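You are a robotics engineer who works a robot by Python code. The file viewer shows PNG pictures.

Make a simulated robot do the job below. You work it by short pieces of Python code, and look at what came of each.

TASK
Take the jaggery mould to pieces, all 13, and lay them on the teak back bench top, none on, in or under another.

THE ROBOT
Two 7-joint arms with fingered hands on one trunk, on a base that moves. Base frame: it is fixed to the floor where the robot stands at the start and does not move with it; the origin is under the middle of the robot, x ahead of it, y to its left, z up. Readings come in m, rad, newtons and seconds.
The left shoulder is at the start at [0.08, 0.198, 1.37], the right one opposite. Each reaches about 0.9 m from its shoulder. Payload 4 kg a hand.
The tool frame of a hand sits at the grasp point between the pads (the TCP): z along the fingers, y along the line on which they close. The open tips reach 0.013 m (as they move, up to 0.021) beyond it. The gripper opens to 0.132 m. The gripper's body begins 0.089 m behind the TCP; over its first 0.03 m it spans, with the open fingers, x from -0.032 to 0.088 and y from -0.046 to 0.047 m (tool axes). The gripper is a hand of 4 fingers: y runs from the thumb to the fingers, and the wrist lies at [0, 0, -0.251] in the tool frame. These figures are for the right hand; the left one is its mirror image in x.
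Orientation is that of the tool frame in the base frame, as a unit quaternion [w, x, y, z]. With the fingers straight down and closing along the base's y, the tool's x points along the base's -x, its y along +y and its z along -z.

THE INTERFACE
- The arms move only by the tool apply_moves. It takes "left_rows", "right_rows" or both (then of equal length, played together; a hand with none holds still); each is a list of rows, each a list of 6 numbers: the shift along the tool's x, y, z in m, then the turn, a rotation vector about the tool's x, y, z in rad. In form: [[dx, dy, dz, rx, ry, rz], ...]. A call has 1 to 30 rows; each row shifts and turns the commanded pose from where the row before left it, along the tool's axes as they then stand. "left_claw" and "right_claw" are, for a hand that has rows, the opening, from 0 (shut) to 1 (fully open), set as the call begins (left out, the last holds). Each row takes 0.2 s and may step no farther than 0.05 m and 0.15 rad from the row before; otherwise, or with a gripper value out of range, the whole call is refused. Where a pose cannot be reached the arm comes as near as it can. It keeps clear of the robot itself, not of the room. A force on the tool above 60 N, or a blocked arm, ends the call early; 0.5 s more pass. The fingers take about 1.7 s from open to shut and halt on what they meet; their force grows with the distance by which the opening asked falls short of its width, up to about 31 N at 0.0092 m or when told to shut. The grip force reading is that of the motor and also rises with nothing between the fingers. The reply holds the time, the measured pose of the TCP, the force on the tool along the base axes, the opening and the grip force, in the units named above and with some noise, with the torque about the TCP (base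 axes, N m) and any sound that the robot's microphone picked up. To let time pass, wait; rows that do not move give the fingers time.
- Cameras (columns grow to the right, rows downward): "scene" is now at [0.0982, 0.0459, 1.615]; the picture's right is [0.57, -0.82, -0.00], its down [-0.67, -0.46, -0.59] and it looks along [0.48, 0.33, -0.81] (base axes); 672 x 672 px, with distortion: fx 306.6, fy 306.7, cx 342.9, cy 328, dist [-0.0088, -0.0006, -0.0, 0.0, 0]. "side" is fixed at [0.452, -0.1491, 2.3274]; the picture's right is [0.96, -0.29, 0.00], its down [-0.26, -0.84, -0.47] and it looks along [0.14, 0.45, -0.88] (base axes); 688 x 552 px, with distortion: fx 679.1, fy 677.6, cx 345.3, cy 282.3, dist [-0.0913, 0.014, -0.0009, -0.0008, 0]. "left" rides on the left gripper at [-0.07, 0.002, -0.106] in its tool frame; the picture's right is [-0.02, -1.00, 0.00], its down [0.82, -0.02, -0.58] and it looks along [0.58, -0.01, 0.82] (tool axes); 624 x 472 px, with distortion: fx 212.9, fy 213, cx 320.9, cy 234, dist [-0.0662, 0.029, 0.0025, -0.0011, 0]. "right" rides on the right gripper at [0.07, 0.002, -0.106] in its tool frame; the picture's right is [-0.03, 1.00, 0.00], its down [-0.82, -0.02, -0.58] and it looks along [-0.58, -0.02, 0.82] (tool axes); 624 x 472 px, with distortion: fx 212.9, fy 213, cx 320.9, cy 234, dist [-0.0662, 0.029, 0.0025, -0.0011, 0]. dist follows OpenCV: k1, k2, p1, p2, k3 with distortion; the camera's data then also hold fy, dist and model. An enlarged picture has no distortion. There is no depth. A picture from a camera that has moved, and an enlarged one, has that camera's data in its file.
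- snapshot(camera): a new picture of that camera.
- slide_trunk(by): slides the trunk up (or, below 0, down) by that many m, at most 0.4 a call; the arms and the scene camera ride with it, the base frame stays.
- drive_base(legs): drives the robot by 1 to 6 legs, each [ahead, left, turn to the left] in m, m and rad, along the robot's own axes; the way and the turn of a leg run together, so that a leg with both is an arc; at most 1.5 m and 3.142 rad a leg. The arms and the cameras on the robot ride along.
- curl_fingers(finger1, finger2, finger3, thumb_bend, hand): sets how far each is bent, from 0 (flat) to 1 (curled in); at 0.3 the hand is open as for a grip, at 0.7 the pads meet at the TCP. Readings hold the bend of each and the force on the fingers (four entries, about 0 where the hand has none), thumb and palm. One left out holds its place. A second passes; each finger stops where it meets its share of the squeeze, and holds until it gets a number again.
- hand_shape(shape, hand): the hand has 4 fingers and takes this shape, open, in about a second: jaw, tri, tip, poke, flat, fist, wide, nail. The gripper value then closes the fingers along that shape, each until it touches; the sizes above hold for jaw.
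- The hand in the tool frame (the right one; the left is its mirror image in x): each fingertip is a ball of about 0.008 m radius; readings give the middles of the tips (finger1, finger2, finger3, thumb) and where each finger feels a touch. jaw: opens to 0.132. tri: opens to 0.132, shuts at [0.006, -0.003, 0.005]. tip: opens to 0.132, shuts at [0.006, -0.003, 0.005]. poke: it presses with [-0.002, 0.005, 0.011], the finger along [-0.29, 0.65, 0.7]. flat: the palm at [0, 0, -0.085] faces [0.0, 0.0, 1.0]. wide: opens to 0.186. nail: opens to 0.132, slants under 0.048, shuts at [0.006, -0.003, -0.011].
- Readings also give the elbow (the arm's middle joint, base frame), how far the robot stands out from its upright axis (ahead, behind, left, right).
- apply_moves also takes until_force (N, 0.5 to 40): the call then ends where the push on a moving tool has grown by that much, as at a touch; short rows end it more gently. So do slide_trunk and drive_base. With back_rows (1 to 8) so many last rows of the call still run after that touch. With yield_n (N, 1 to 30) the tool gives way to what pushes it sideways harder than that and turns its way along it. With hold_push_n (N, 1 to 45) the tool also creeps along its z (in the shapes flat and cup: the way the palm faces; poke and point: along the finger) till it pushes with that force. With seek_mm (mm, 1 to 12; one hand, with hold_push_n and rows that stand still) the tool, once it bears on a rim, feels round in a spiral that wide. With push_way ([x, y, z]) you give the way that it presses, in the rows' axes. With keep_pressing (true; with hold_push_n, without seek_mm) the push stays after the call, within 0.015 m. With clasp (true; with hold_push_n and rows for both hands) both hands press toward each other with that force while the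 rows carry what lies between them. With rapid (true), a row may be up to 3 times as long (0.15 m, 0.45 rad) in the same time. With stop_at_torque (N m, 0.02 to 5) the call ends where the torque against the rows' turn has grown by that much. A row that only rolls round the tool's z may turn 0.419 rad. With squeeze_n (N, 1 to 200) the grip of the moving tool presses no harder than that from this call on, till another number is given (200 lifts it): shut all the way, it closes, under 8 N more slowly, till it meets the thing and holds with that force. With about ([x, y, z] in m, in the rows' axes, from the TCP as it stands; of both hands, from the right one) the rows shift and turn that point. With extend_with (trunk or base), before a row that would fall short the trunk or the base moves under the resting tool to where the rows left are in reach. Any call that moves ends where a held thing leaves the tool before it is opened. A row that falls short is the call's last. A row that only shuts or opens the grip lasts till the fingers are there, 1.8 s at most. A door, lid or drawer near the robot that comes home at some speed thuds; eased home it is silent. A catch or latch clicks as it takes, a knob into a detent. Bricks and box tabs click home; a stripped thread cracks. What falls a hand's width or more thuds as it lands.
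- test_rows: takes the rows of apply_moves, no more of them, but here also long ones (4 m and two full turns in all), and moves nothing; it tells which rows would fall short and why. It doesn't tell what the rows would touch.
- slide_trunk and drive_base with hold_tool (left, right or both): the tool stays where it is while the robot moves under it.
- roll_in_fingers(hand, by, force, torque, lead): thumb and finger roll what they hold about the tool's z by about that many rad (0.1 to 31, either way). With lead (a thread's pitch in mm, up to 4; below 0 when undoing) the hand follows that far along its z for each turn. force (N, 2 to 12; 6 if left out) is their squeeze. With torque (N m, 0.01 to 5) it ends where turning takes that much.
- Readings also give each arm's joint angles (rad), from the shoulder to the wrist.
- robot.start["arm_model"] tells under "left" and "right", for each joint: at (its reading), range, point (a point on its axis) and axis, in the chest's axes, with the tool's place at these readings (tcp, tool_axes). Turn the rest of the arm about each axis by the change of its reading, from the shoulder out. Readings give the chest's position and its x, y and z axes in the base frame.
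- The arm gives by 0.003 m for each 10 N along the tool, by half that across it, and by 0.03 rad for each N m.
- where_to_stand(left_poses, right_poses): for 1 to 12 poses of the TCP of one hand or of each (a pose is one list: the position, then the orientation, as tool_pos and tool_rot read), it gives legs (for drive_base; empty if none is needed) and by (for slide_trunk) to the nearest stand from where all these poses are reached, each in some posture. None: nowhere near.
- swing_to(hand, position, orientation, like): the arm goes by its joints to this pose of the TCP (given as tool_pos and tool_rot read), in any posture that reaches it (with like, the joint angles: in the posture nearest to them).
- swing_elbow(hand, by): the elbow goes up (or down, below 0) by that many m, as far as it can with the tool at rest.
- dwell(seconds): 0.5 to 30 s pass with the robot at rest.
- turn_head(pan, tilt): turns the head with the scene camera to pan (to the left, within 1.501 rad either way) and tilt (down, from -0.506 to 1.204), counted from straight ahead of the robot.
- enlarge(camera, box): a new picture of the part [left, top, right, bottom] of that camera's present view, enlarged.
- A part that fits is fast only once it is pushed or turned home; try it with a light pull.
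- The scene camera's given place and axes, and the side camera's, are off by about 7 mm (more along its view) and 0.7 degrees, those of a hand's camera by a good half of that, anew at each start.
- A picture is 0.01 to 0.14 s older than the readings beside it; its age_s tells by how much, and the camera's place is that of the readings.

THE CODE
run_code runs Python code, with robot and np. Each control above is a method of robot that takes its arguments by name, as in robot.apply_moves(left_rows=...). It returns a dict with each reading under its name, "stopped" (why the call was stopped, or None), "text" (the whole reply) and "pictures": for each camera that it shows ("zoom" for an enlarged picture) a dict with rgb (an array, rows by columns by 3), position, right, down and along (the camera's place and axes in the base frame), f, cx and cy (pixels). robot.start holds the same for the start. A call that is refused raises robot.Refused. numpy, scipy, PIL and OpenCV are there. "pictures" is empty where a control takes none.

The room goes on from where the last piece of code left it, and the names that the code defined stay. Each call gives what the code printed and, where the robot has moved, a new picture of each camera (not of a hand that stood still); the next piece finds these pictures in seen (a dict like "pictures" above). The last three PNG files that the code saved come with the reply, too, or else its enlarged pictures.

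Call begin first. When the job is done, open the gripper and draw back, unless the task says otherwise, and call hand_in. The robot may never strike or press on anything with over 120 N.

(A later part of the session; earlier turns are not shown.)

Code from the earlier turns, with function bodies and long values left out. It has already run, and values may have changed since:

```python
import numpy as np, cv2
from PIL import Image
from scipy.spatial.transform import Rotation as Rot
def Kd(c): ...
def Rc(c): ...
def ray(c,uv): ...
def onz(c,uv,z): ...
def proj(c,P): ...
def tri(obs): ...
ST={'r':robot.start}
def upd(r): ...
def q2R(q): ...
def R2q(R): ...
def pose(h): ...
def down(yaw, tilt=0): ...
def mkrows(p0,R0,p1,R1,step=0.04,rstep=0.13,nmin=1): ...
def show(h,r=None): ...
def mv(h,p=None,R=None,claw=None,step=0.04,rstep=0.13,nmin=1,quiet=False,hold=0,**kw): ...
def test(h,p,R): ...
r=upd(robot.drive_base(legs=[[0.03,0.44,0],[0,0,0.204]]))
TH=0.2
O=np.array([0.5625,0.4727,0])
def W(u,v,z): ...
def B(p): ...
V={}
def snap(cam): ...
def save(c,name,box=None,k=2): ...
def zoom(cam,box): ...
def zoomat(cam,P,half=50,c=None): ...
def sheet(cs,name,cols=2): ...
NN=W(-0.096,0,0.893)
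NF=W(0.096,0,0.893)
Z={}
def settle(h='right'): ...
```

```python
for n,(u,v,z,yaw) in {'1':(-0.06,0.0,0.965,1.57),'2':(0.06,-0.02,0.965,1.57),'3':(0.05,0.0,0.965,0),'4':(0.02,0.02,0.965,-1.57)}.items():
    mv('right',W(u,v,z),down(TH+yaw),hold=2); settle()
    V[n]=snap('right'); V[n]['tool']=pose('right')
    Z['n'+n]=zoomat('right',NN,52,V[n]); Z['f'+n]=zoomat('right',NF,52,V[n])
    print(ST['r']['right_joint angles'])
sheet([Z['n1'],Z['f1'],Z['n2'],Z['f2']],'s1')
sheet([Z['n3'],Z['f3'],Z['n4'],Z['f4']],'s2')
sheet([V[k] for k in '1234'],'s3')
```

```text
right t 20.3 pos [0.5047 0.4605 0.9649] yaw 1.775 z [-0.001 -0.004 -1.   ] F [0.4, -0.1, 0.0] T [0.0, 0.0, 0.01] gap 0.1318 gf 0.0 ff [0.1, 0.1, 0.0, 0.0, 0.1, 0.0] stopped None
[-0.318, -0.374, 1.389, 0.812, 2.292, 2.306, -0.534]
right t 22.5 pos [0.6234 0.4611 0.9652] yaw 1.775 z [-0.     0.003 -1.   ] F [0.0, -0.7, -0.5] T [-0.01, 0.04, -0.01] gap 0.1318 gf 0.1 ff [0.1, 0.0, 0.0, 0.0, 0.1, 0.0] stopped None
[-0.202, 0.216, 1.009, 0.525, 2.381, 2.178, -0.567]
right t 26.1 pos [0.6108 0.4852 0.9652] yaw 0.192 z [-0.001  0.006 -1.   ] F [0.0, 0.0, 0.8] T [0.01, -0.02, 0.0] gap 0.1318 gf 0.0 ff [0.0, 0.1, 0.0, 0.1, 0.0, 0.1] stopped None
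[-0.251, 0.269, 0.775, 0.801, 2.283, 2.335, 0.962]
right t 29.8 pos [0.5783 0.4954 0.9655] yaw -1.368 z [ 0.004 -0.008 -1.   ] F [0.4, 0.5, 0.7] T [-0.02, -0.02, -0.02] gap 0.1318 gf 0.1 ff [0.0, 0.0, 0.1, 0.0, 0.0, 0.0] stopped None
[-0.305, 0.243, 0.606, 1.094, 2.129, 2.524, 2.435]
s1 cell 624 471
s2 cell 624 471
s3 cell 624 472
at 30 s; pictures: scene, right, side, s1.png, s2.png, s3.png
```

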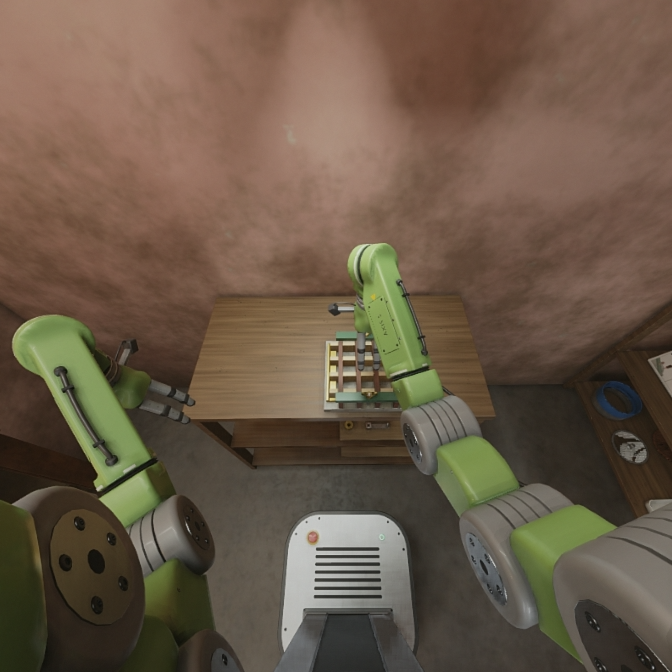

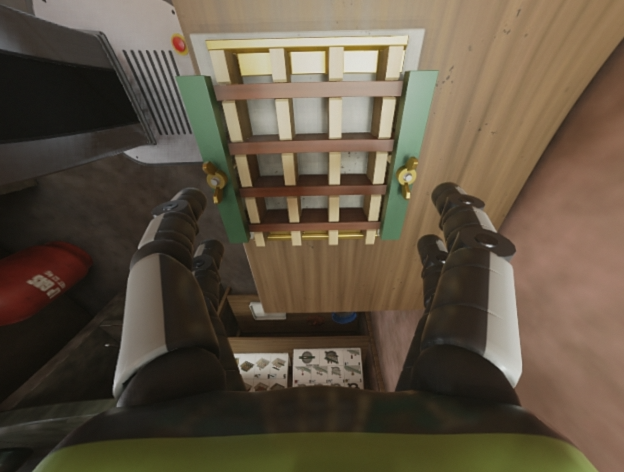

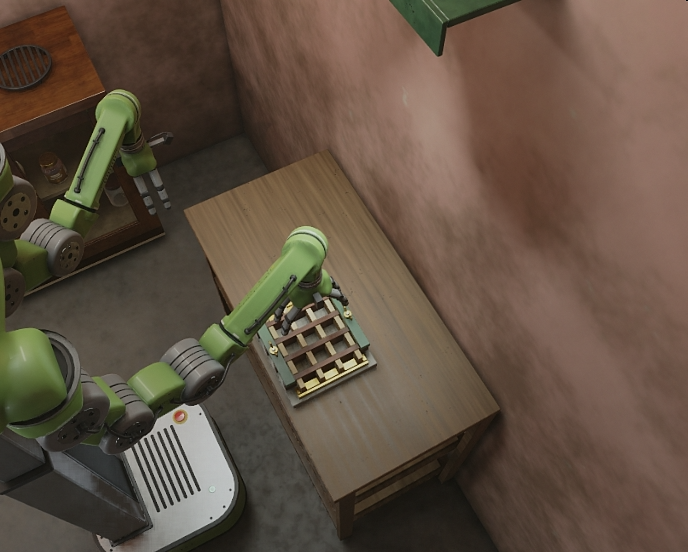

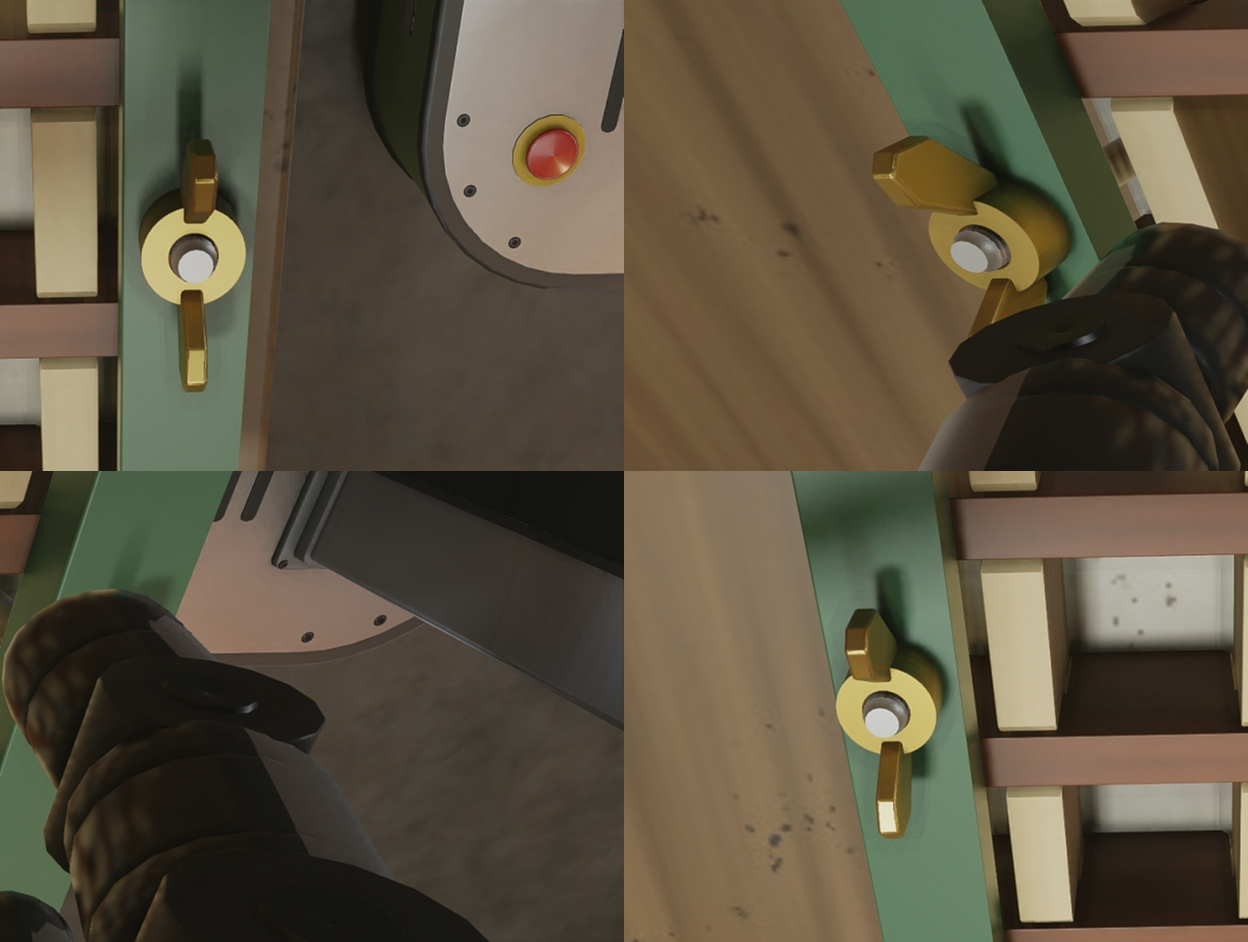

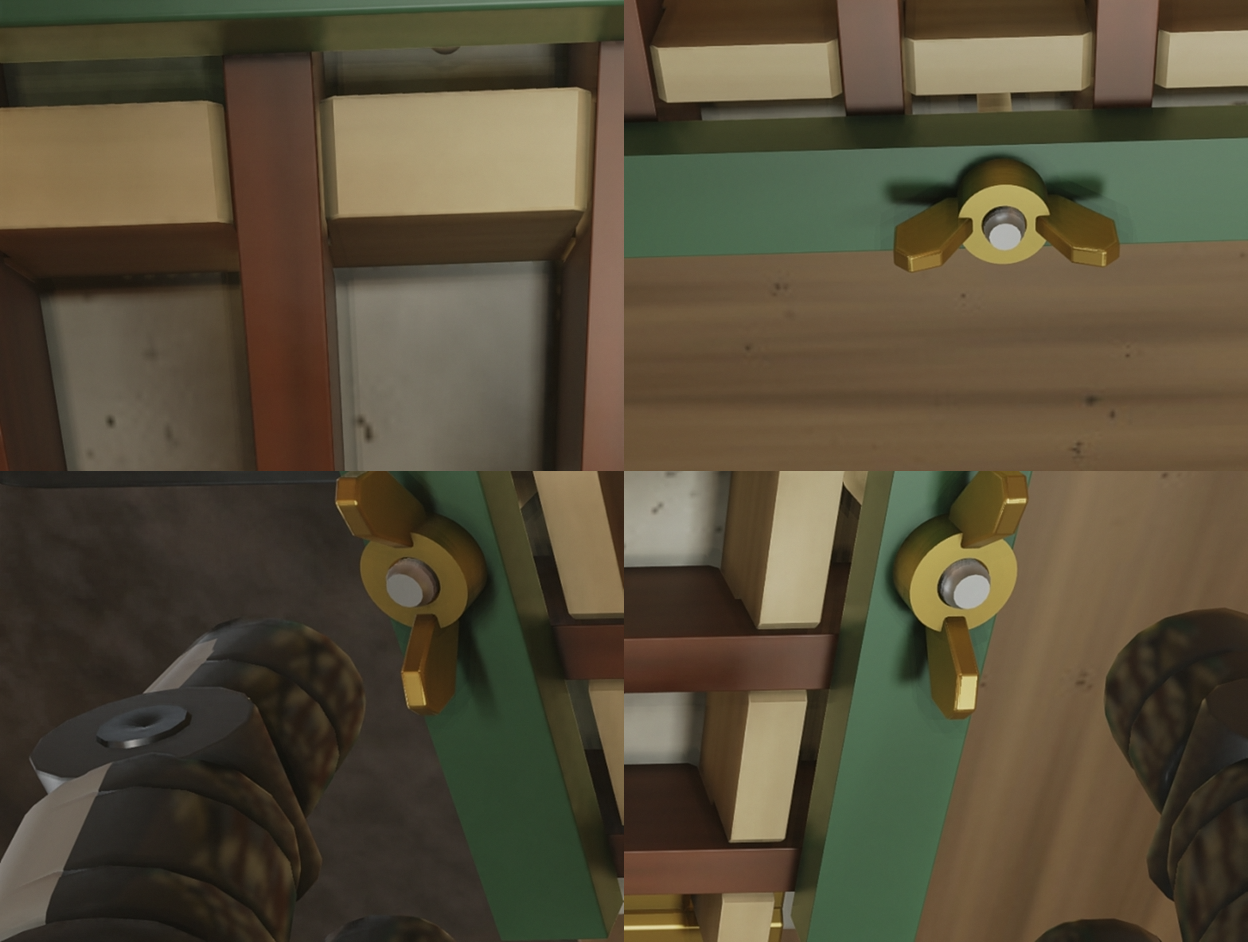

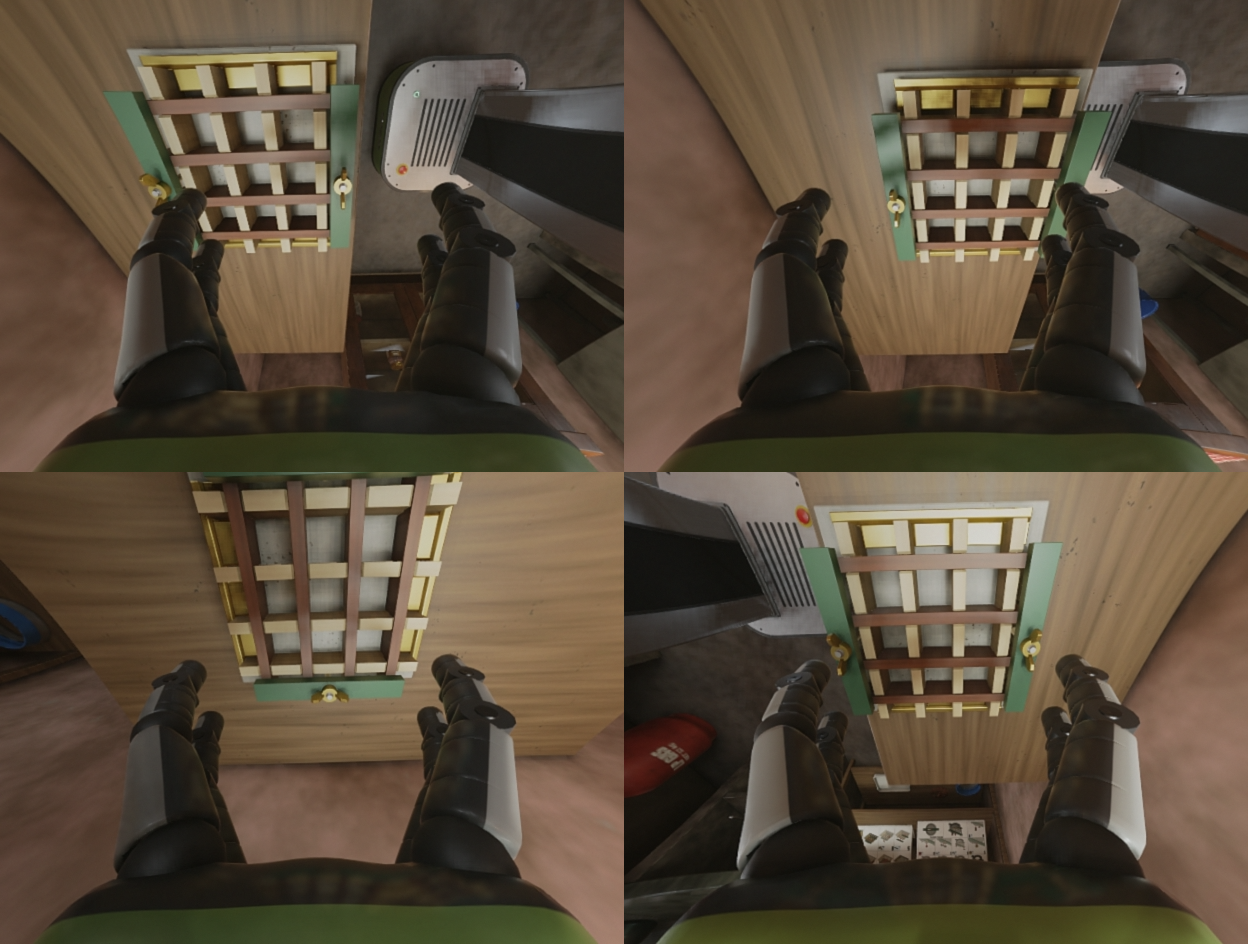

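```python
from scipy.optimize import least_squares
obs={'n':[('n0',(368.5,271.5)),('n1',(196,266)),('n4',(404.5,119.5))],
     'f':[('f0',(344.5,200.5)),('f1',(344.5,257)),('f2',(258,252)),('f3',(380.5,236)),('f4',(348,121))]}
for k in obs:
    p,e=tri([(Z[a],uv) for a,uv in obs[k]]); print(k,p,B(p),e)
def corr(c,x):
    R=Rc(c); R2=Rot.from_rotvec(x[3:6]).as_matrix()@R
    d=dict(c); d['position']=np.array(c['position'])+R.T@x[:3]; d['right'],d['down'],d['along']=R2; return d
def res(x):
    out=[]
    for i,k in enumerate(obs):
        for a,uv in obs[k]:
            o,v=ray(corr(Z[a],x),uv); d=x[6+3*i:9+3*i]-o
            out+=list((d-v*(d@v))/0.0006)
    return np.r_[out,x[:3]/0.003,x[3:6]/0.006]
s=least_squares(res,np.r_[np.zeros(6),NN,NF]); print(s.x[:6],s.x[6:9],s.x[9:12],B(s.x[6:9]),B(s.x[9:12]),(s.fun[:-6]*0.6).round(2))
XC=s.x[:6]
d=s.x[9:12]-s.x[6:9]; print(np.arctan2(d[1],d[0]),np.linalg.norm(d))
SN=s.x[6:9];SF=s.x[9:12]
```

```text
n [0.4785 0.4675 0.8749] [-0.0833  0.0116  0.8749] [0.0014, 0.0014, 0.0022]
f [0.6668 0.5055 0.8734] [0.1088 0.0114 0.8734] [0.0018, 0.0004, 0.0022, 0.0003, 0.0023]
[ 0.0012 -0.0001 -0.0001 -0.0021 -0.0043  0.007 ] [0.4781 0.4677 0.8733] [0.6666 0.5074 0.872 ] [-0.0837  0.0118  0.8733] [0.1089 0.0133 0.872 ] [-0.34 -0.24 -0.15 -0.01  0.48  0.19  0.34 -0.24 -0.04 -0.08  0.27 -0.01  0.21 -0.01  0.16 -0.33  0.02 -0.04  0.   -0.63 -0.1   0.19  0.34 -0.01]
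0.20753354207936994 0.19265322993652997
at 30 s; pictures: none, as the robot has not moved
```

```python
O=(SN+SF)/2; O[2]=0; TH=0.2075
def cc(c): return corr(c,XC)
def T(*o):
    p,e=tri([(cc(c),uv) for c,uv in o]); return B(p),e
print('hub top',T((Z['n0'],(367.5,263)),(Z['n1'],(193.5,256)),(Z['n4'],(415,108))))
print('wing tip -v',T((Z['n0'],(288,290)),(Z['n1'],(203,168)),(Z['n4'],(414,217))))
print('wing tip +v',T((Z['n0'],(456,285)),(Z['n1'],(196,370)),(Z['n4'],(348,35))))
print('f wing -v',T((Z['f0'],(291,226)),(Z['f3'],(302,263)),(Z['f2'],(233,168)),(Z['f4'],(342,221))))
print('f wing +v',T((Z['f0'],(411,221)),(Z['f3'],(468,259)),(Z['f2'],(264,348)),(Z['f4'],(391,19))))
print('bar far corner u+ v-',T((V['1'],(106,92)),(V['2'],(248,114)),(V['3'],(256,228)),(V['b'],(312.5,245))))
print('bar far corner u- v-',T((V['1'],(132,92)),(V['2'],(273,113)),(V['b'],(312.5,233))))
print('bar near u- v+',T((V['4'],(177,76)),(V['b'],(493,54)),(V['c'],(405,164))))
print('bar near u- v-',T((V['1'],(358,85)),(V['b'],(303,59.5)),(V['c'],(254.5,168))))
print('base u- v-',T((V['1'],(356,44)),(V['b'],(275.5,63)),(V['c'],(239,153))))
print('base u+ v-',T((V['1'],(127,49)),(V['2'],(253,73)),(V['b'],(294,226))))
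print('bench u- v-',T((V['b'],(75,48.5)),(V['c'],(80,145)),(V['4'],(259,311))))
print('bench u+ v+',T((V['b'],(575,288)),(V['c'],(521,314)),(V['3'],(579,283)),(V['1'],(213,353)) ))
print('bench u- v+',T((V['1'],(345,352)),(V['2'],(384,353)),(V['a'],(345,352)) ))
for uv in [(141,256),(246,256)]: print(B(onz(cc(Z['n1']),uv,0.868)))
```

```text
hub top (array([-0.0963,  0.0001,  0.8687]), [0.0005, 0.0005, 0.0005])
wing tip -v (array([-0.0964, -0.0163,  0.8786]), [0.0019, 0.0024, 0.0017])
wing tip +v (array([-0.0964,  0.0162,  0.8804]), [0.0008, 0.0009, 0.0013])
f wing -v (array([ 0.0978, -0.0159,  0.8773]), [0.0016, 0.002, 0.0026, 0.001])
f wing +v (array([0.0976, 0.0173, 0.8776]), [0.0009, 0.0011, 0.0007, 0.0012])
bar far corner u+ v- (array([ 0.1078, -0.0876,  0.8559]), [0.001, 0.0003, 0.0002, 0.001])
bar far corner u- v- (array([ 0.0853, -0.0871,  0.8571]), [0.0009, 0.0009, 0.0012])
bar near u- v+ (array([-0.1076,  0.088 ,  0.8566]), [0.0005, 0.0012, 0.0011])
bar near u- v- (array([-0.1073, -0.0856,  0.8546]), [0.0009, 0.0004, 0.0013])
base u- v- (array([-0.1112, -0.121 ,  0.7972]), [0.001, 0.0007, 0.0009])
base u+ v- (array([ 0.1118, -0.1212,  0.7999]), [0.0005, 0.0002, 0.0005])
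bench u- v- (array([-0.1299, -0.335 ,  0.794 ]), [0.0057, 0.0017, 0.0073])
bench u+ v+ (array([0.1859, 0.3605, 0.8654]), [0.018, 0.0118, 0.0195, 0.0283])
bench u- v+ (array([-0.0093,  0.0229,  1.0846]), [0.0947, 0.0715, 0.1362])
[-0.0875 -0.0004  0.868 ]
[-0.1054  0.0001  0.868 ]
at 30 s; pictures: none, as the robot has not moved
```

```python
def rect(c,f,a0,a1,b0,b1,res,grid=0.01,lab=2):
    A=np.arange(a0,a1,res*np.sign(a1-a0));Bb=np.arange(b0,b1,res*np.sign(b1-b0))
    aa,bb=np.meshgrid(A,Bb); P=np.stack(np.broadcast_arrays(*f(aa,bb)),-1).reshape(-1,3)
    Pw=O+P@Rot.from_euler('z',TH).as_matrix().T
    q=(Pw-np.array(c['position']))@Rc(c).T
    K,d=Kd(c); x=q[:,0]/q[:,2];y=q[:,1]/q[:,2];r2=x*x+y*y; k=1+d[0]*r2+d[1]*r2*r2
    xd=x*k+2*d[2]*x*y+d[3]*(r2+2*x*x); yd=y*k+d[2]*(r2+2*y*y)+2*d[3]*x*y
    mx=(K[0,0]*xd+K[0,2]).reshape(aa.shape).astype(np.float32); my=(K[1,1]*yd+K[1,2]).reshape(aa.shape).astype(np.float32)
    mx[(q[:,2]<=0).reshape(aa.shape)]=-1
    im=cv2.remap(c['rgb'],mx,my,cv2.INTER_CUBIC); ov=im.copy(); txt=[]
    for g in np.arange(np.ceil(min(a0,a1)/grid),max(a0,a1)/grid):
        px=int(round(abs(g*grid-a0)/res)); cv2.line(ov,(px,0),(px,im.shape[0]),(0,255,255),1)
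        if g%lab==0: txt.append(('%d'%round(g*grid*1000),(px+2,12)))
    for g in np.arange(np.ceil(min(b0,b1)/grid),max(b0,b1)/grid):
        py=int(round(abs(g*grid-b0)/res)); cv2.line(ov,(0,py),(im.shape[1],py),(0,255,255),1)
        if g%lab==0: txt.append(('%d'%round(g*grid*1000),(2,py-2)))
    im=cv2.addWeighted(im,0.75,ov,0.25,0)
    for t,p in txt: cv2.putText(im,t,p,cv2.FONT_HERSHEY_SIMPLEX,0.4,(255,255,255),1,cv2.LINE_AA)
    return im
def top(c,z,u0=-0.14,u1=0.14,v0=-0.14,v1=0.14,res=0.00045,grid=0.02,lab=1):
    return rect(c,lambda a,b:(b,a,z),v1,v0,u1,u0,res,grid,lab)
a=rect(cc(Z['f0']),lambda a,b:(0.0945,a,b),0.03,-0.03,0.89,0.85,0.0001,0.005,1)
b=rect(cc(Z['f3']),lambda a,b:(0.0945,a,b),0.03,-0.03,0.89,0.85,0.0001,0.005,1)
sheet([a,b],'s1')
sheet([top(cc(V[k]),0.843) for k in ['b','3','1','4']],'s2')
```

```text
s1 cell 600 401
s2 cell 623 623
at 30 s; pictures: s1.png, s2.png
```

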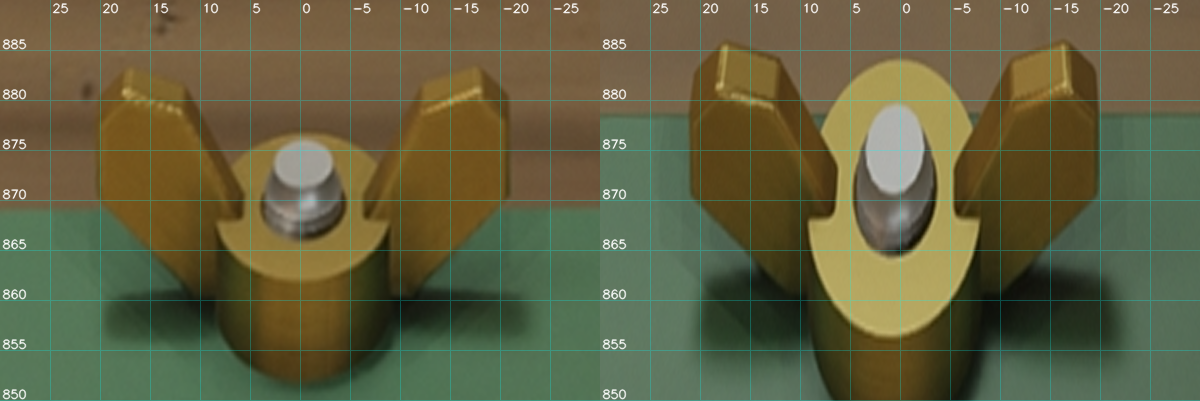

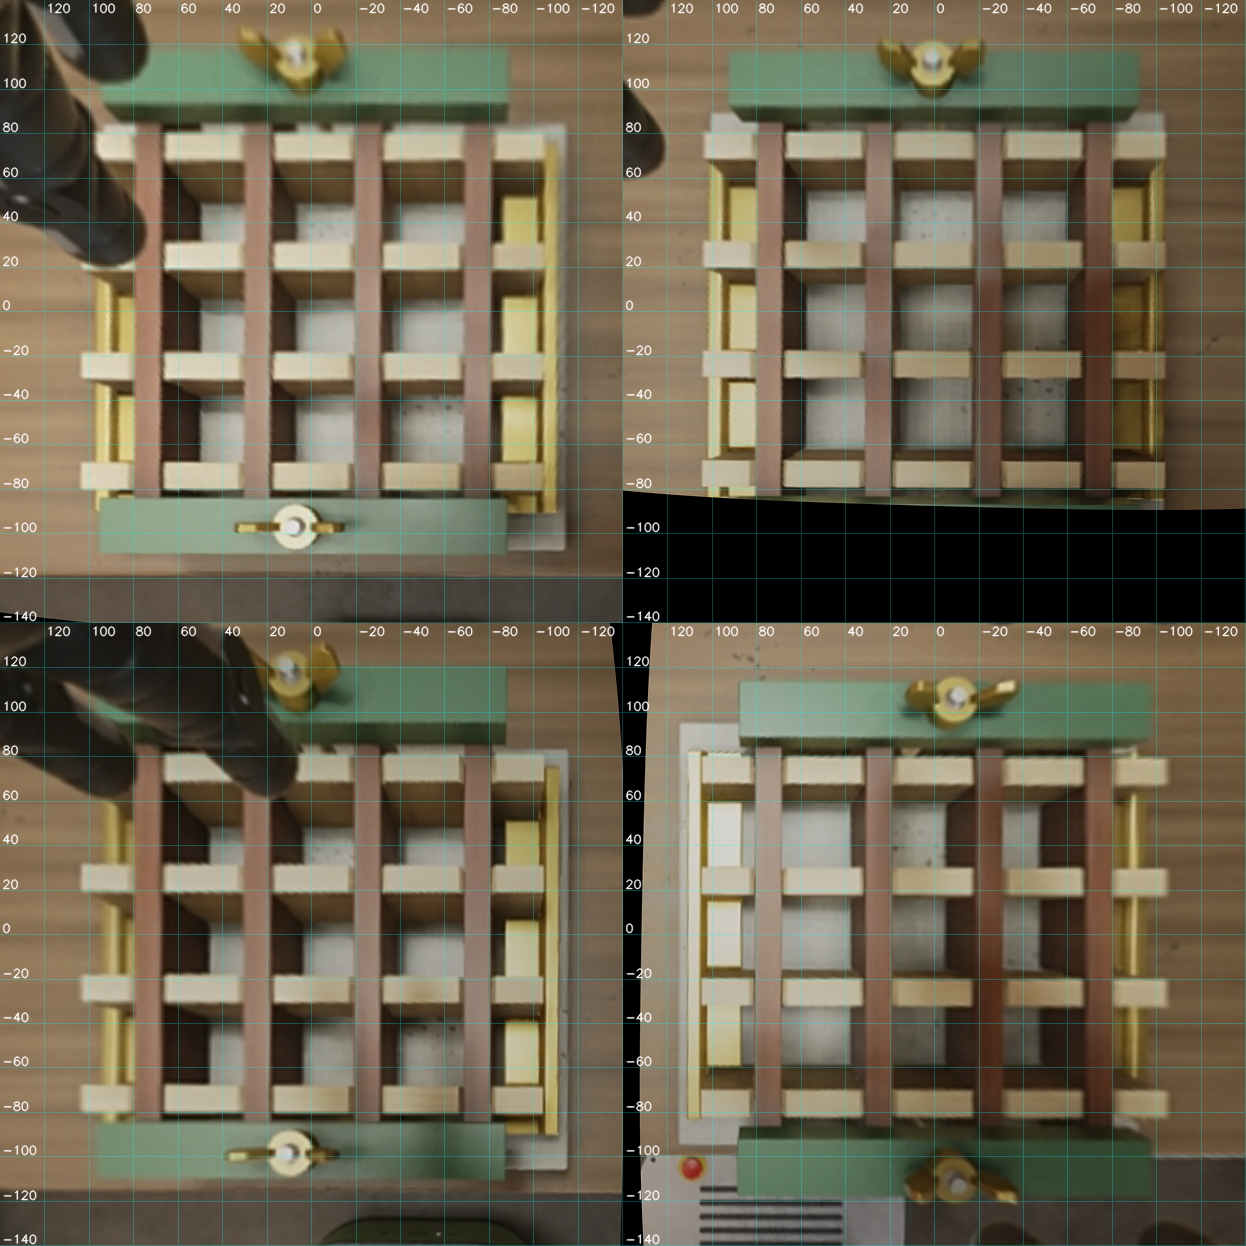

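```python
def touch(h,dz,f=3,step=0.002,**kw):
    p,R=pose(h)
    return mv(h,p+[0,0,-dz],R,step=step,until_force=f,**kw)
mv('right',W(0,0.19,0.965),down(TH-1.5708),claw=0.0)
mv('right',W(0,0.19,0.83),down(TH-1.5708),hold=2)
print(ST['r']['right_fingertips'])
r=touch('right',0.045); print(r['text'])
```

```text
right t 31.9 pos [0.5343 0.675  0.9623] yaw -1.367 z [ 0.002 -0.004 -1.   ] F [0.2, 0.5, -0.3] T [-0.03, 0.01, 0.03] gap 0.0995 gf 0.0 ff [0.0, 0.1, 0.0, 0.0, 0.1, 0.0] stopped None
right t 32.9 pos [0.533  0.6737 0.9162] yaw -1.368 z [-0.003  0.005 -1.   ] F [0.5, 0.4, 0.4] T [0.03, 0.01, 0.02] gap 0.0759 gf 0.0 ff [0.0, 0.0, 0.0, 0.0, 0.0, 0.1] stopped None
[[0.0175, 0.0428, 0.0047], [-0.0177, 0.0431, 0.0059], [-0.0177, -0.0428, 0.006], [0.0178, -0.0472, 0.006]]
right t 34.6 pos [0.5321 0.6722 0.9072] yaw -1.368 z [-0.003  0.005 -1.   ] F [-0.2, -0.1, 0.1] T [-0.01, -0.01, 0.0] gap 0.0175 gf 0.1 ff [0.0, 0.0, 0.0, 0.0, 0.0, 0.0] stopped None
t: 34.6
left_tool_pos: [0.2942, 0.8986, 1.0159]
left_tool_rot: [-0.001, -0.098, 0.995, 0.0]
left_contact_force: [0.0, -0.6, 0.3]
left_wrist_torque: [0.0, 0.0, 0.0]
left_finger_gap: 0.1321
left_finger_force: 0.1
left_shape: jaw
left_bend: [0.3, 0.3, 0.3, 0.3]
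left_finger forces: [0.0, 0.0, 0.0, 0.1, 0.0, 0.0]
left_fingertips: [[-0.019, 0.0738, 0.0053], [0.0181, 0.0745, 0.0052], [0.0183, -0.0738, 0.0042], [-0.0177, -0.0733, 0.0053]]
left_joint angles: [0.648, -0.719, 1.614, 1.134, 1.19, -2.747, 2.114]
left_elbow: [0.1013, 0.6784, 1.165]
right_tool_pos: [0.5321, 0.6722, 0.9072]
right_tool_rot: [-0.003, 0.632, 0.775, 0.001]
right_contact_force: [-0.2, -0.1, 0.1]
right_wrist_torque: [-0.01, -0.01, 0.0]
right_finger_gap: 0.0175
right_finger_force: 0.1
right_shape: jaw
right_bend: [0.65, 0.65, 0.65, 0.64]
right_finger forces: [0.0, 0.0, 0.0, 0.0, 0.0, 0.0]
right_fingertips: [[0.0177, 0.0159, 0.006], [-0.0182, 0.0162, 0.0055], [-0.0183, -0.0153, 0.0055], [0.0183, -0.0193, 0.006]]
right_joint angles: [-0.623, 0.675, 0.143, 0.904, 2.412, 2.131, 3.025]
right_elbow: [0.3233, 0.4468, 1.1519]
right hand out of reach, approached as far as the arm can: row 6 (row 6: joint 7 at its end (1 is at the shoulder); short by 0.004 m and 0.0 rad)
right joints allow a turn about the tool's z of: [0.0, -5.934]
trunk travel left (down, up): [-0.782, 0.058]
robot x, y, heading: [0.0314, 0.4433, 0.194]
stands out: [0.593, 0.275, 0.483, 0.291]
chest position: [0.0344, 0.4405, 1.3681]
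chest axes: [[0.9805, 0.1963, -0.002], [-0.1963, 0.9805, -0.0013], [0.0017, 0.0017, 1.0]]
head pan, tilt: [0.0, 0.949]
at 35 s; pictures: scene, right, side
```

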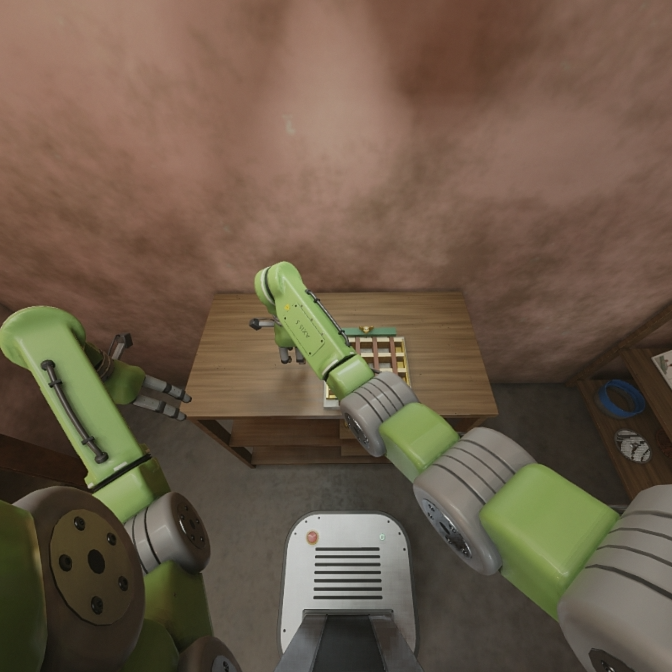

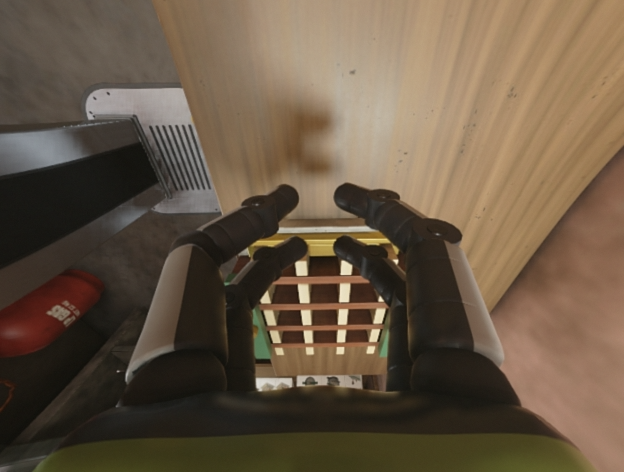

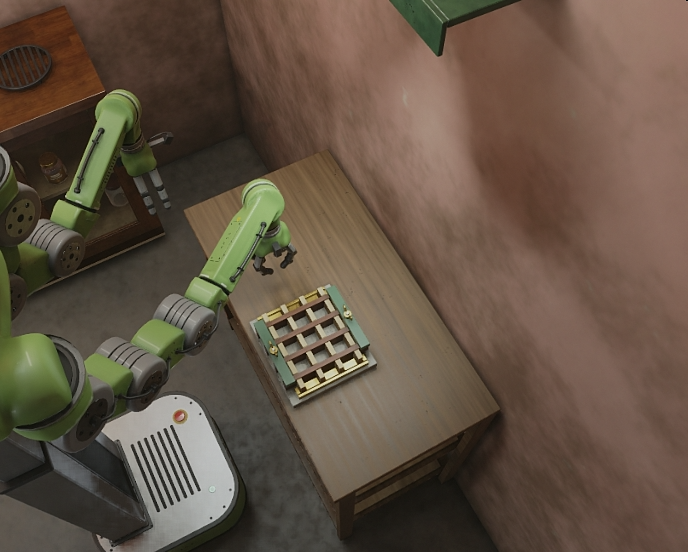

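```python
STD=set(['t','trunk travel left (down, up)','robot x, y, heading','stands out','chest position','chest axes','head pan, tilt'])
def extra(r):
    for l in r['text'].split('\n'):
        k=l.split(':')[0]
        if k in STD or k.startswith('left_') or k.startswith('right_'): continue
        print('  !!',l)
def short(r): return 'out of reach' in r['text']
def show(h,r=None):
    r=r or ST['r']
    R=q2R(r[h+'_tool_rot']); y=R.apply([1,0,0]); z=Rot.from_euler('z',-TH).apply(R.apply([0,0,1]))
    yaw=(np.arctan2(-y[1],-y[0])-TH+np.pi)%(2*np.pi)-np.pi
    print(h[0],'t',r['t'],'B',B(r[h+'_tool_pos']),'yaw %.3f'%yaw,'z',z.round(3),'F',r[h+'_contact_force'],'T',r[h+'_wrist_torque'],'gap',r[h+'_finger_gap'],'gf',r[h+'_finger_force'],'ff',r[h+'_finger forces'],'j7',r[h+'_joint angles'][6],'stop',r['stopped'])
    extra(r)
for n,uv in [('FL',(184,416)),('FR',(498,413)),('BL',(216,293)),('BR',(464,290))]: print(n,B(onz(seen['scene'],uv,0.785)))
for n,uv in [('FR',(336,502)),('BR',(500,409)),('FL',(184,210)),('BL',(329,150))]: print(n,B(onz(seen['side'],uv,0.785)))
mv('right',W(0,0.19,0.98),down(TH),claw=0.0)
r=upd(robot.slide_trunk(by=-0.08)); show('right'); show('left')
mv('right',W(0,0.19,0.82),down(TH),hold=2)
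print(ST['r']['right_fingertips'])
r=touch('right',0.035)
```

```text
FL [-0.1324  0.4985  0.785 ]
FR [-0.1323 -0.3704  0.785 ]
BL [0.3205 0.5139 0.785 ]
BR [ 0.3271 -0.3856  0.785 ]
FR [-0.1387 -0.3569  0.785 ]
BR [ 0.3012 -0.3574  0.785 ]
FL [-0.1316  0.5257  0.785 ]
BL [0.314  0.5154 0.785 ]
r t 38.0 B [0.     0.1911 0.9801] yaw 0.001 z [-0.004 -0.002 -1.   ] F [-0.1, -0.4, -0.4] T [0.0, 0.02, -0.01] gap 0.0 gf 30.6 ff [0.0, 0.0, 0.1, 0.0, 0.0, 0.0] j7 1.302 stop None
  !! right joints allow a turn about the tool's z of: [1.745, -4.538]
r t 39.5 B [-0.0003  0.192   0.9009] yaw -0.001 z [-0.002 -0.002 -1.   ] F [-0.8, 0.2, -1.1] T [-0.01, -0.02, -0.01] gap 0.0 gf 30.8 ff [0.1, 0.0, 0.1, 0.0, 0.0, 0.0] j7 1.306 stop None
l t 39.5 B [-0.1867  0.4592  0.9366] yaw -0.011 z [ 0.  0. -1.] F [0.3, 0.1, -0.6] T [0.01, -0.03, 0.0] gap 0.1321 gf 0.1 ff [0.0, 0.1, 0.0, 0.0, 0.1, 0.0] j7 2.115 stop None
r t 40.8 B [0.0029 0.191  0.8202] yaw -0.003 z [-0.    -0.002 -1.   ] F [-0.2, 0.7, 0.9] T [-0.01, -0.01, 0.01] gap 0.0 gf 30.6 ff [0.0, 0.0, 0.0, 0.1, 0.0, 0.1] j7 1.499 stop None
  !! right joints allow a turn about the tool's z of: [1.396, -4.538]
[[0.018, 0.0045, 0.0051], [-0.0178, 0.0041, 0.0053], [-0.0183, -0.0039, 0.0051], [0.018, -0.0049, 0.004]]
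r t 44.4 B [0.0033 0.1894 0.7935] yaw -0.001 z [ 0.002 -0.002 -1.   ] F [0.8, 0.3, 0.3] T [0.03, 0.01, 0.02] gap 0.0 gf 31.5 ff [0.0, 0.0, 0.0, 0.0, 0.1, 0.0] j7 1.555 stop stopped in row 15 (right hand): the force on the tool changed by as much as was asked; the commanded pose now lies on the row's line, as far along as the tool got
  !! right joints allow a turn about the tool's z of: [1.396, -4.712]
  !! stopped in row 15 (right hand): the force on the tool changed by as much as was asked; the commanded pose now lies on the row's line, as far along as the tool got
at 44 s; pictures: scene, right, left, side
```

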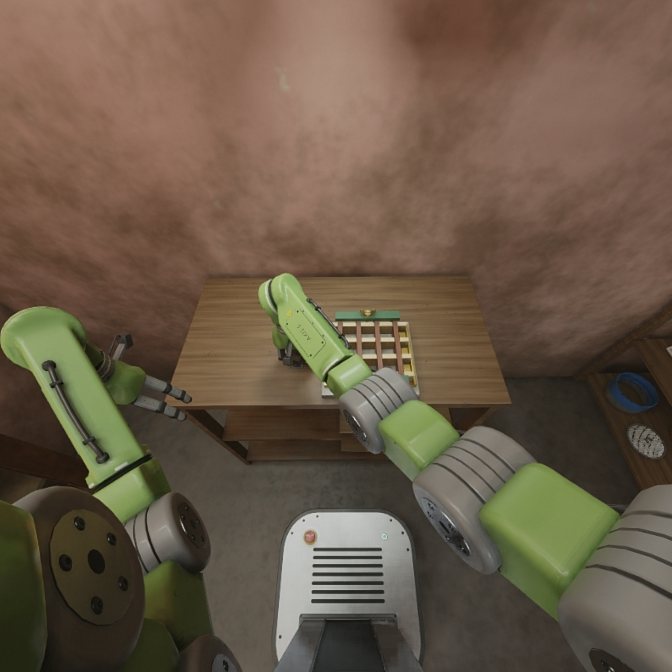

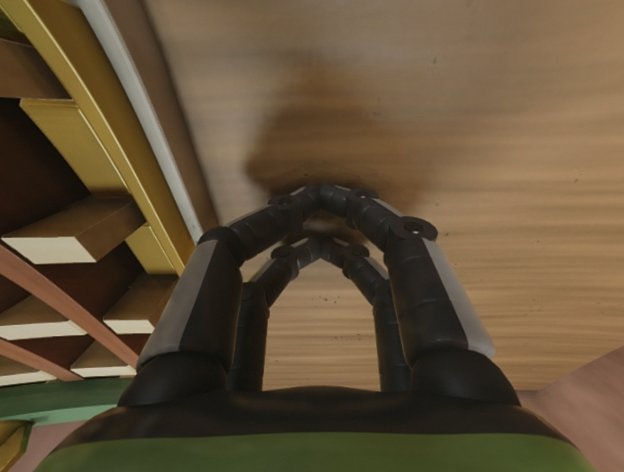

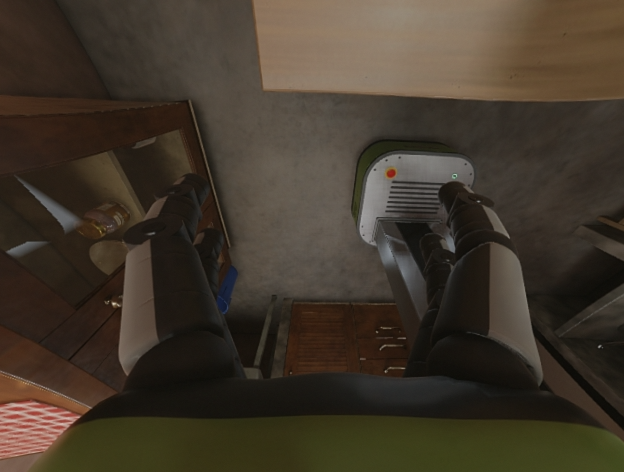

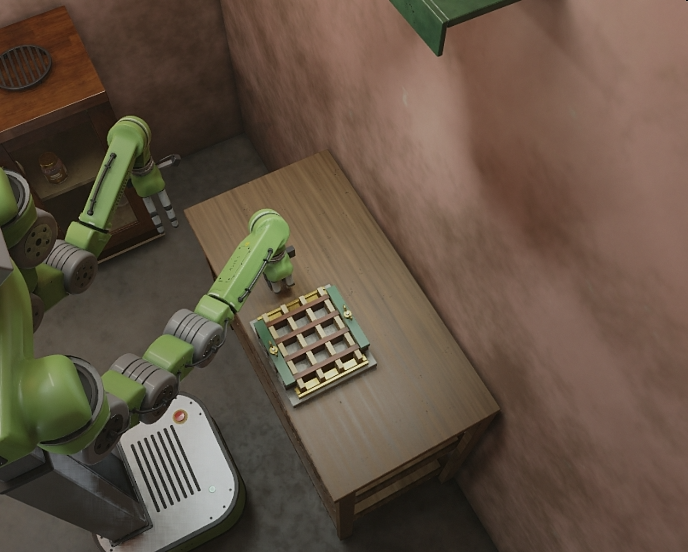

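```python
def extra(r):
    for l in r['text'].split('\n'):
        k=l.split(':')[0]
        if k in STD or k.startswith('left_') or k.startswith('right_') or 'joints allow' in l or l.startswith('stopped in row'): continue
        print('  !!',l)
def goto(h,p,R,tol=0.0012,n=2,**kw):
    r=mv(h,p,R,quiet=True,hold=1,**kw)
    for i in range(n):
        if r['stopped'] or short(r): break
        r=settle()
        p0,R0=pose(h)
        if np.linalg.norm(p0-p)<tol and (R0.inv()*R).magnitude()<0.008: break
        r=mv(h,p,R,quiet=True,hold=1)
    show(h); return r
mv('right',W(0,0.19,0.94),down(TH))
goto('right',W(-0.0963,0.06,0.93),down(TH+1.5708))
goto('right',W(-0.0963,0.06,0.885),down(TH+1.5708))
r=touch('right',0.025,step=0.001)
settle(); show('right')
```

```text
r t 46.3 B [-0.0006  0.1892  0.9413] yaw 0.007 z [ 0.     0.002 -1.   ] F [0.0, -0.8, -0.3] T [-0.01, 0.0, 0.01] gap 0.0 gf 31.1 ff [0.0, 0.0, 0.0, 0.1, 0.1, 0.0] j7 1.169 stop None
r t 51.7 B [-0.0969  0.0602  0.9299] yaw 1.571 z [ 0.001 -0.002 -1.   ] F [-0.4, -0.2, 0.0] T [0.0, 0.01, 0.03] gap 0.0 gf 31.0 ff [0.1, 0.0, 0.1, 0.0, 0.0, 0.1] j7 -0.555 stop None
r t 54.9 B [-0.0952  0.0581  0.8852] yaw 1.570 z [ 0.002  0.001 -1.   ] F [-0.1, 0.2, 0.1] T [0.01, 0.04, -0.01] gap 0.0 gf 30.8 ff [0.0, 0.0, 0.0, 0.0, 0.0, 0.1] j7 -0.459 stop None
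r t 59.1 B [-0.0968  0.0588  0.8714] yaw 1.570 z [ 0.002  0.001 -1.   ] F [1.9, 0.4, 0.2] T [0.0, 0.03, 0.0] gap 0.0 gf 31.1 ff [0.0, 0.1, 0.0, 0.0, 0.0, 0.0] j7 -0.405 stop stopped in row 18 (right hand): the force on the tool changed by as much as was asked; the commanded pose now lies on the row's line, as far along as the tool got
r t 59.6 B [-0.0971  0.0589  0.8714] yaw 1.570 z [ 0.002  0.001 -1.   ] F [0.3, 0.4, 1.5] T [0.01, 0.04, 0.01] gap 0.0 gf 30.7 ff [0.0, 0.0, 0.0, 0.1, 0.0, 0.0] j7 -0.405 stop None
at 60 s; pictures: scene, right, side
```

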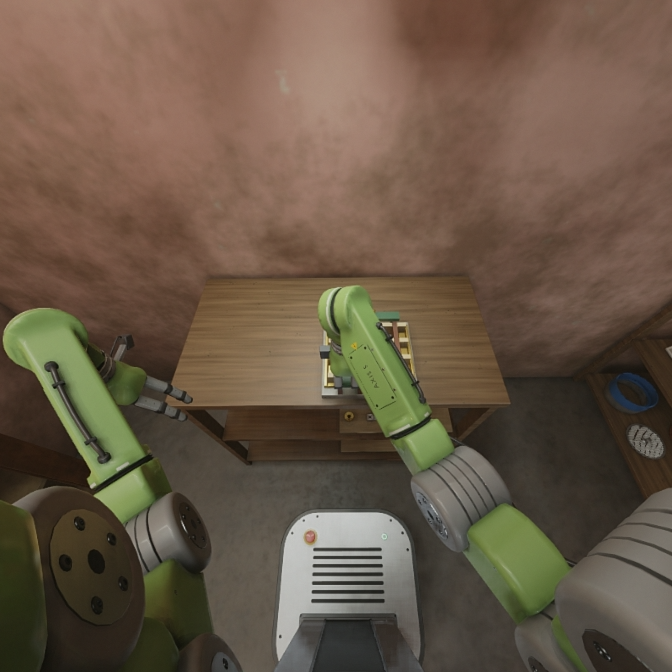

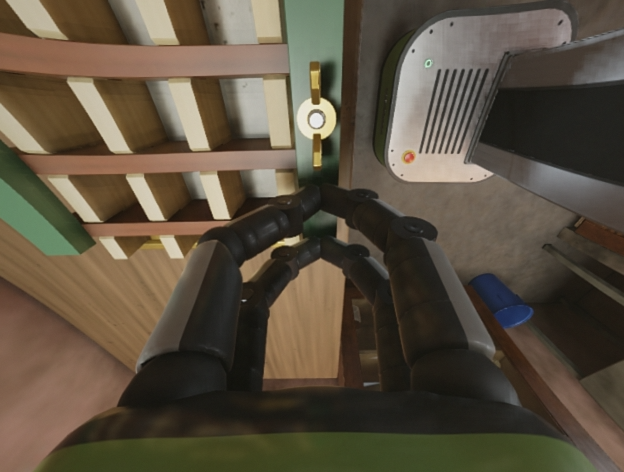

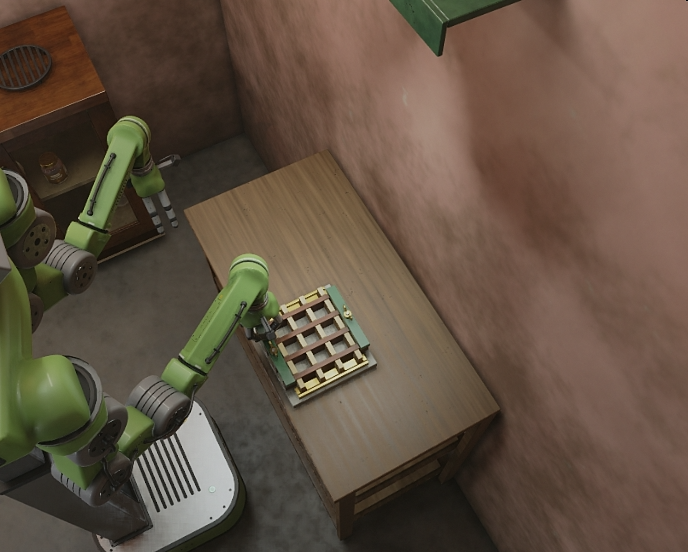

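```python
UN=-0.0963;UF=0.0963
mv('right',W(UN,0.06,0.93),down(TH+1.5708),claw=0.35,hold=3)
goto('right',W(UN,0,0.93),down(TH))
goto('right',W(UN,0,0.92),down(TH-1.5708))
goto('right',W(UN,0,0.881),down(TH-1.5708),step=0.01)
print(ST['r']['right_fingertips'])
z=zoom('right',[220,130,420,281]); 
print(proj(cc(z),[W(UN,0,0.873)]), proj(cc(z),pose('right')[0]+pose('right')[1].apply(ST['r']['right_fingertips'])))
```

```text
r t 60.7 B [-0.0954  0.062   0.9288] yaw 1.570 z [ 0.003 -0.    -1.   ] F [0.2, 0.0, -0.5] T [0.02, -0.02, -0.01] gap 0.0466 gf 0.0 ff [0.0, 0.1, 0.0, 0.0, 0.0, 0.0] j7 -0.541 stop None
r t 66.3 B [-0.0954  0.0004  0.9291] yaw 0.003 z [-0.002 -0.002 -1.   ] F [-0.3, 0.1, 0.2] T [0.0, -0.02, -0.01] gap 0.0467 gf 0.3 ff [0.0, 0.0, 0.0, 0.0, 0.1, 0.0] j7 0.81 stop None
r t 71.3 B [-0.0946 -0.0007  0.9207] yaw -1.569 z [-0.    -0.003 -1.   ] F [-0.9, 0.3, 0.5] T [0.01, 0.03, -0.01] gap 0.0467 gf 0.1 ff [0.0, 0.0, 0.1, 0.0, 0.0, 0.0] j7 2.178 stop None
r t 74.1 B [-0.0963  0.0002  0.8818] yaw -1.576 z [ 0.004 -0.005 -1.   ] F [1.1, 0.8, -0.1] T [0.02, 0.01, -0.01] gap 0.0467 gf 0.0 ff [0.0, 0.1, 0.0, 0.1, 0.0, 0.1] j7 2.311 stop None
[[0.0179, 0.0309, 0.0051], [-0.0182, 0.0303, 0.005], [-0.0183, -0.0314, 0.0053], [0.0182, -0.0317, 0.0054]]
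[[309.929  287.8767]] [[471.5639 213.8609]
 [448.8678 364.2873]
 [170.0999 367.8321]
 [140.5352 217.2417]]
at 74 s; pictures: scene, right, side, 091_zoom.png
```

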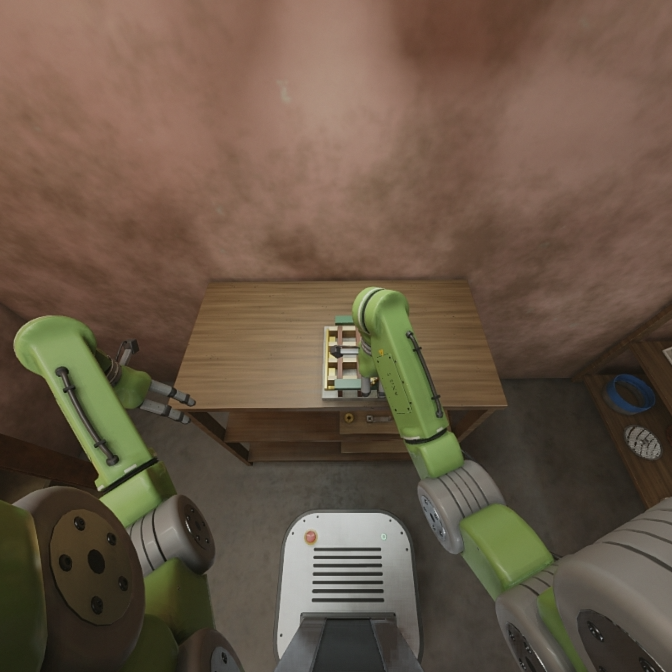

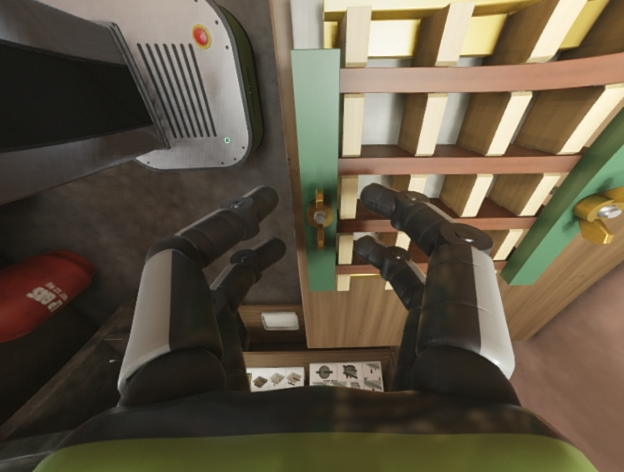

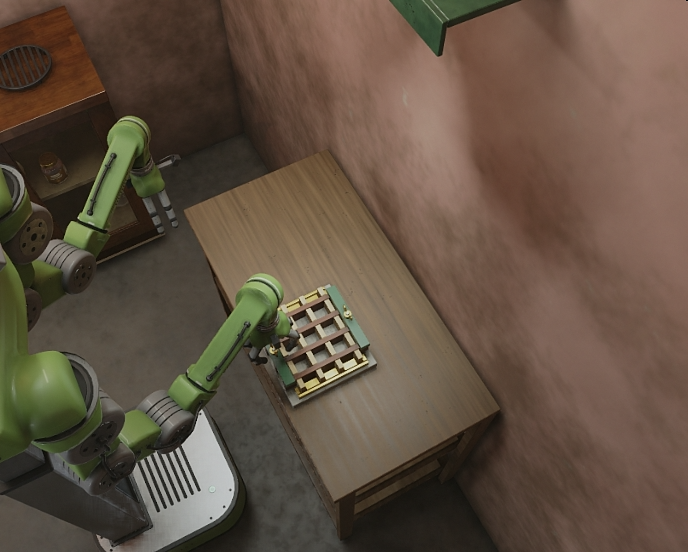

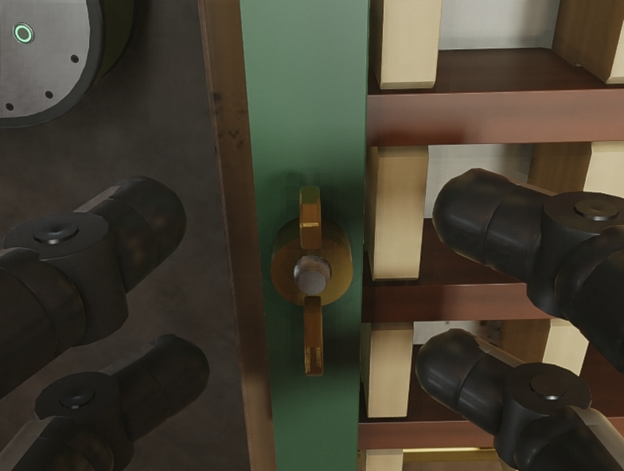

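```python
def roll(h,ang,dz=0,step=0.4,claw=None,hold=0,**kw):
    # ang: about world +z (ccw from above) for a hand pointing down; dz: rise
    n=int(np.ceil(abs(ang)/step)); rows=[[0,0,-dz/n,0,0,-ang/n]]*n+[[0]*6]*hold
    a={h+'_rows':rows}
    if claw is not None: a[h+'_claw']=claw
    return upd(robot.apply_moves(**a,**kw))
BOX=[268,170,372,249]
def look():
    settle(); z=zoom('right',BOX); z['tool']=pose('right'); return z
L=[look()]
for i in range(2):
    roll('right',np.pi/2); L.append(look()); show('right')
sheet(L,'s1')
for z in L: print(B(z['tool'][0]),proj(cc(z),[W(UN,0,0.873)]))
```

```text
r t 76.5 B [-0.0972  0.0015  0.8816] yaw -0.001 z [ 0.002 -0.004 -1.   ] F [0.3, 0.5, -0.7] T [0.05, -0.03, 0.01] gap 0.0467 gf 0.0 ff [0.1, 0.0, 0.0, 0.0, 0.1, 0.1] j7 0.916 stop None
r t 78.3 B [-0.0971  0.0011  0.8815] yaw 1.570 z [ 0.004 -0.002 -1.   ] F [0.2, -0.2, 0.3] T [-0.01, 0.02, -0.05] gap 0.0467 gf 0.0 ff [0.0, 0.1, 0.0, 0.0, 0.0, 0.1] j7 -0.524 stop None
s1 cell 624 471
[-0.0963  0.0003  0.8818] [[308.7877 308.02  ]]
[-0.0972  0.0015  0.8816] [[276.1055 301.3905]]
[-0.0971  0.0011  0.8815] [[294.1408 278.0664]]
at 78 s; pictures: scene, right, side, s1.png
```

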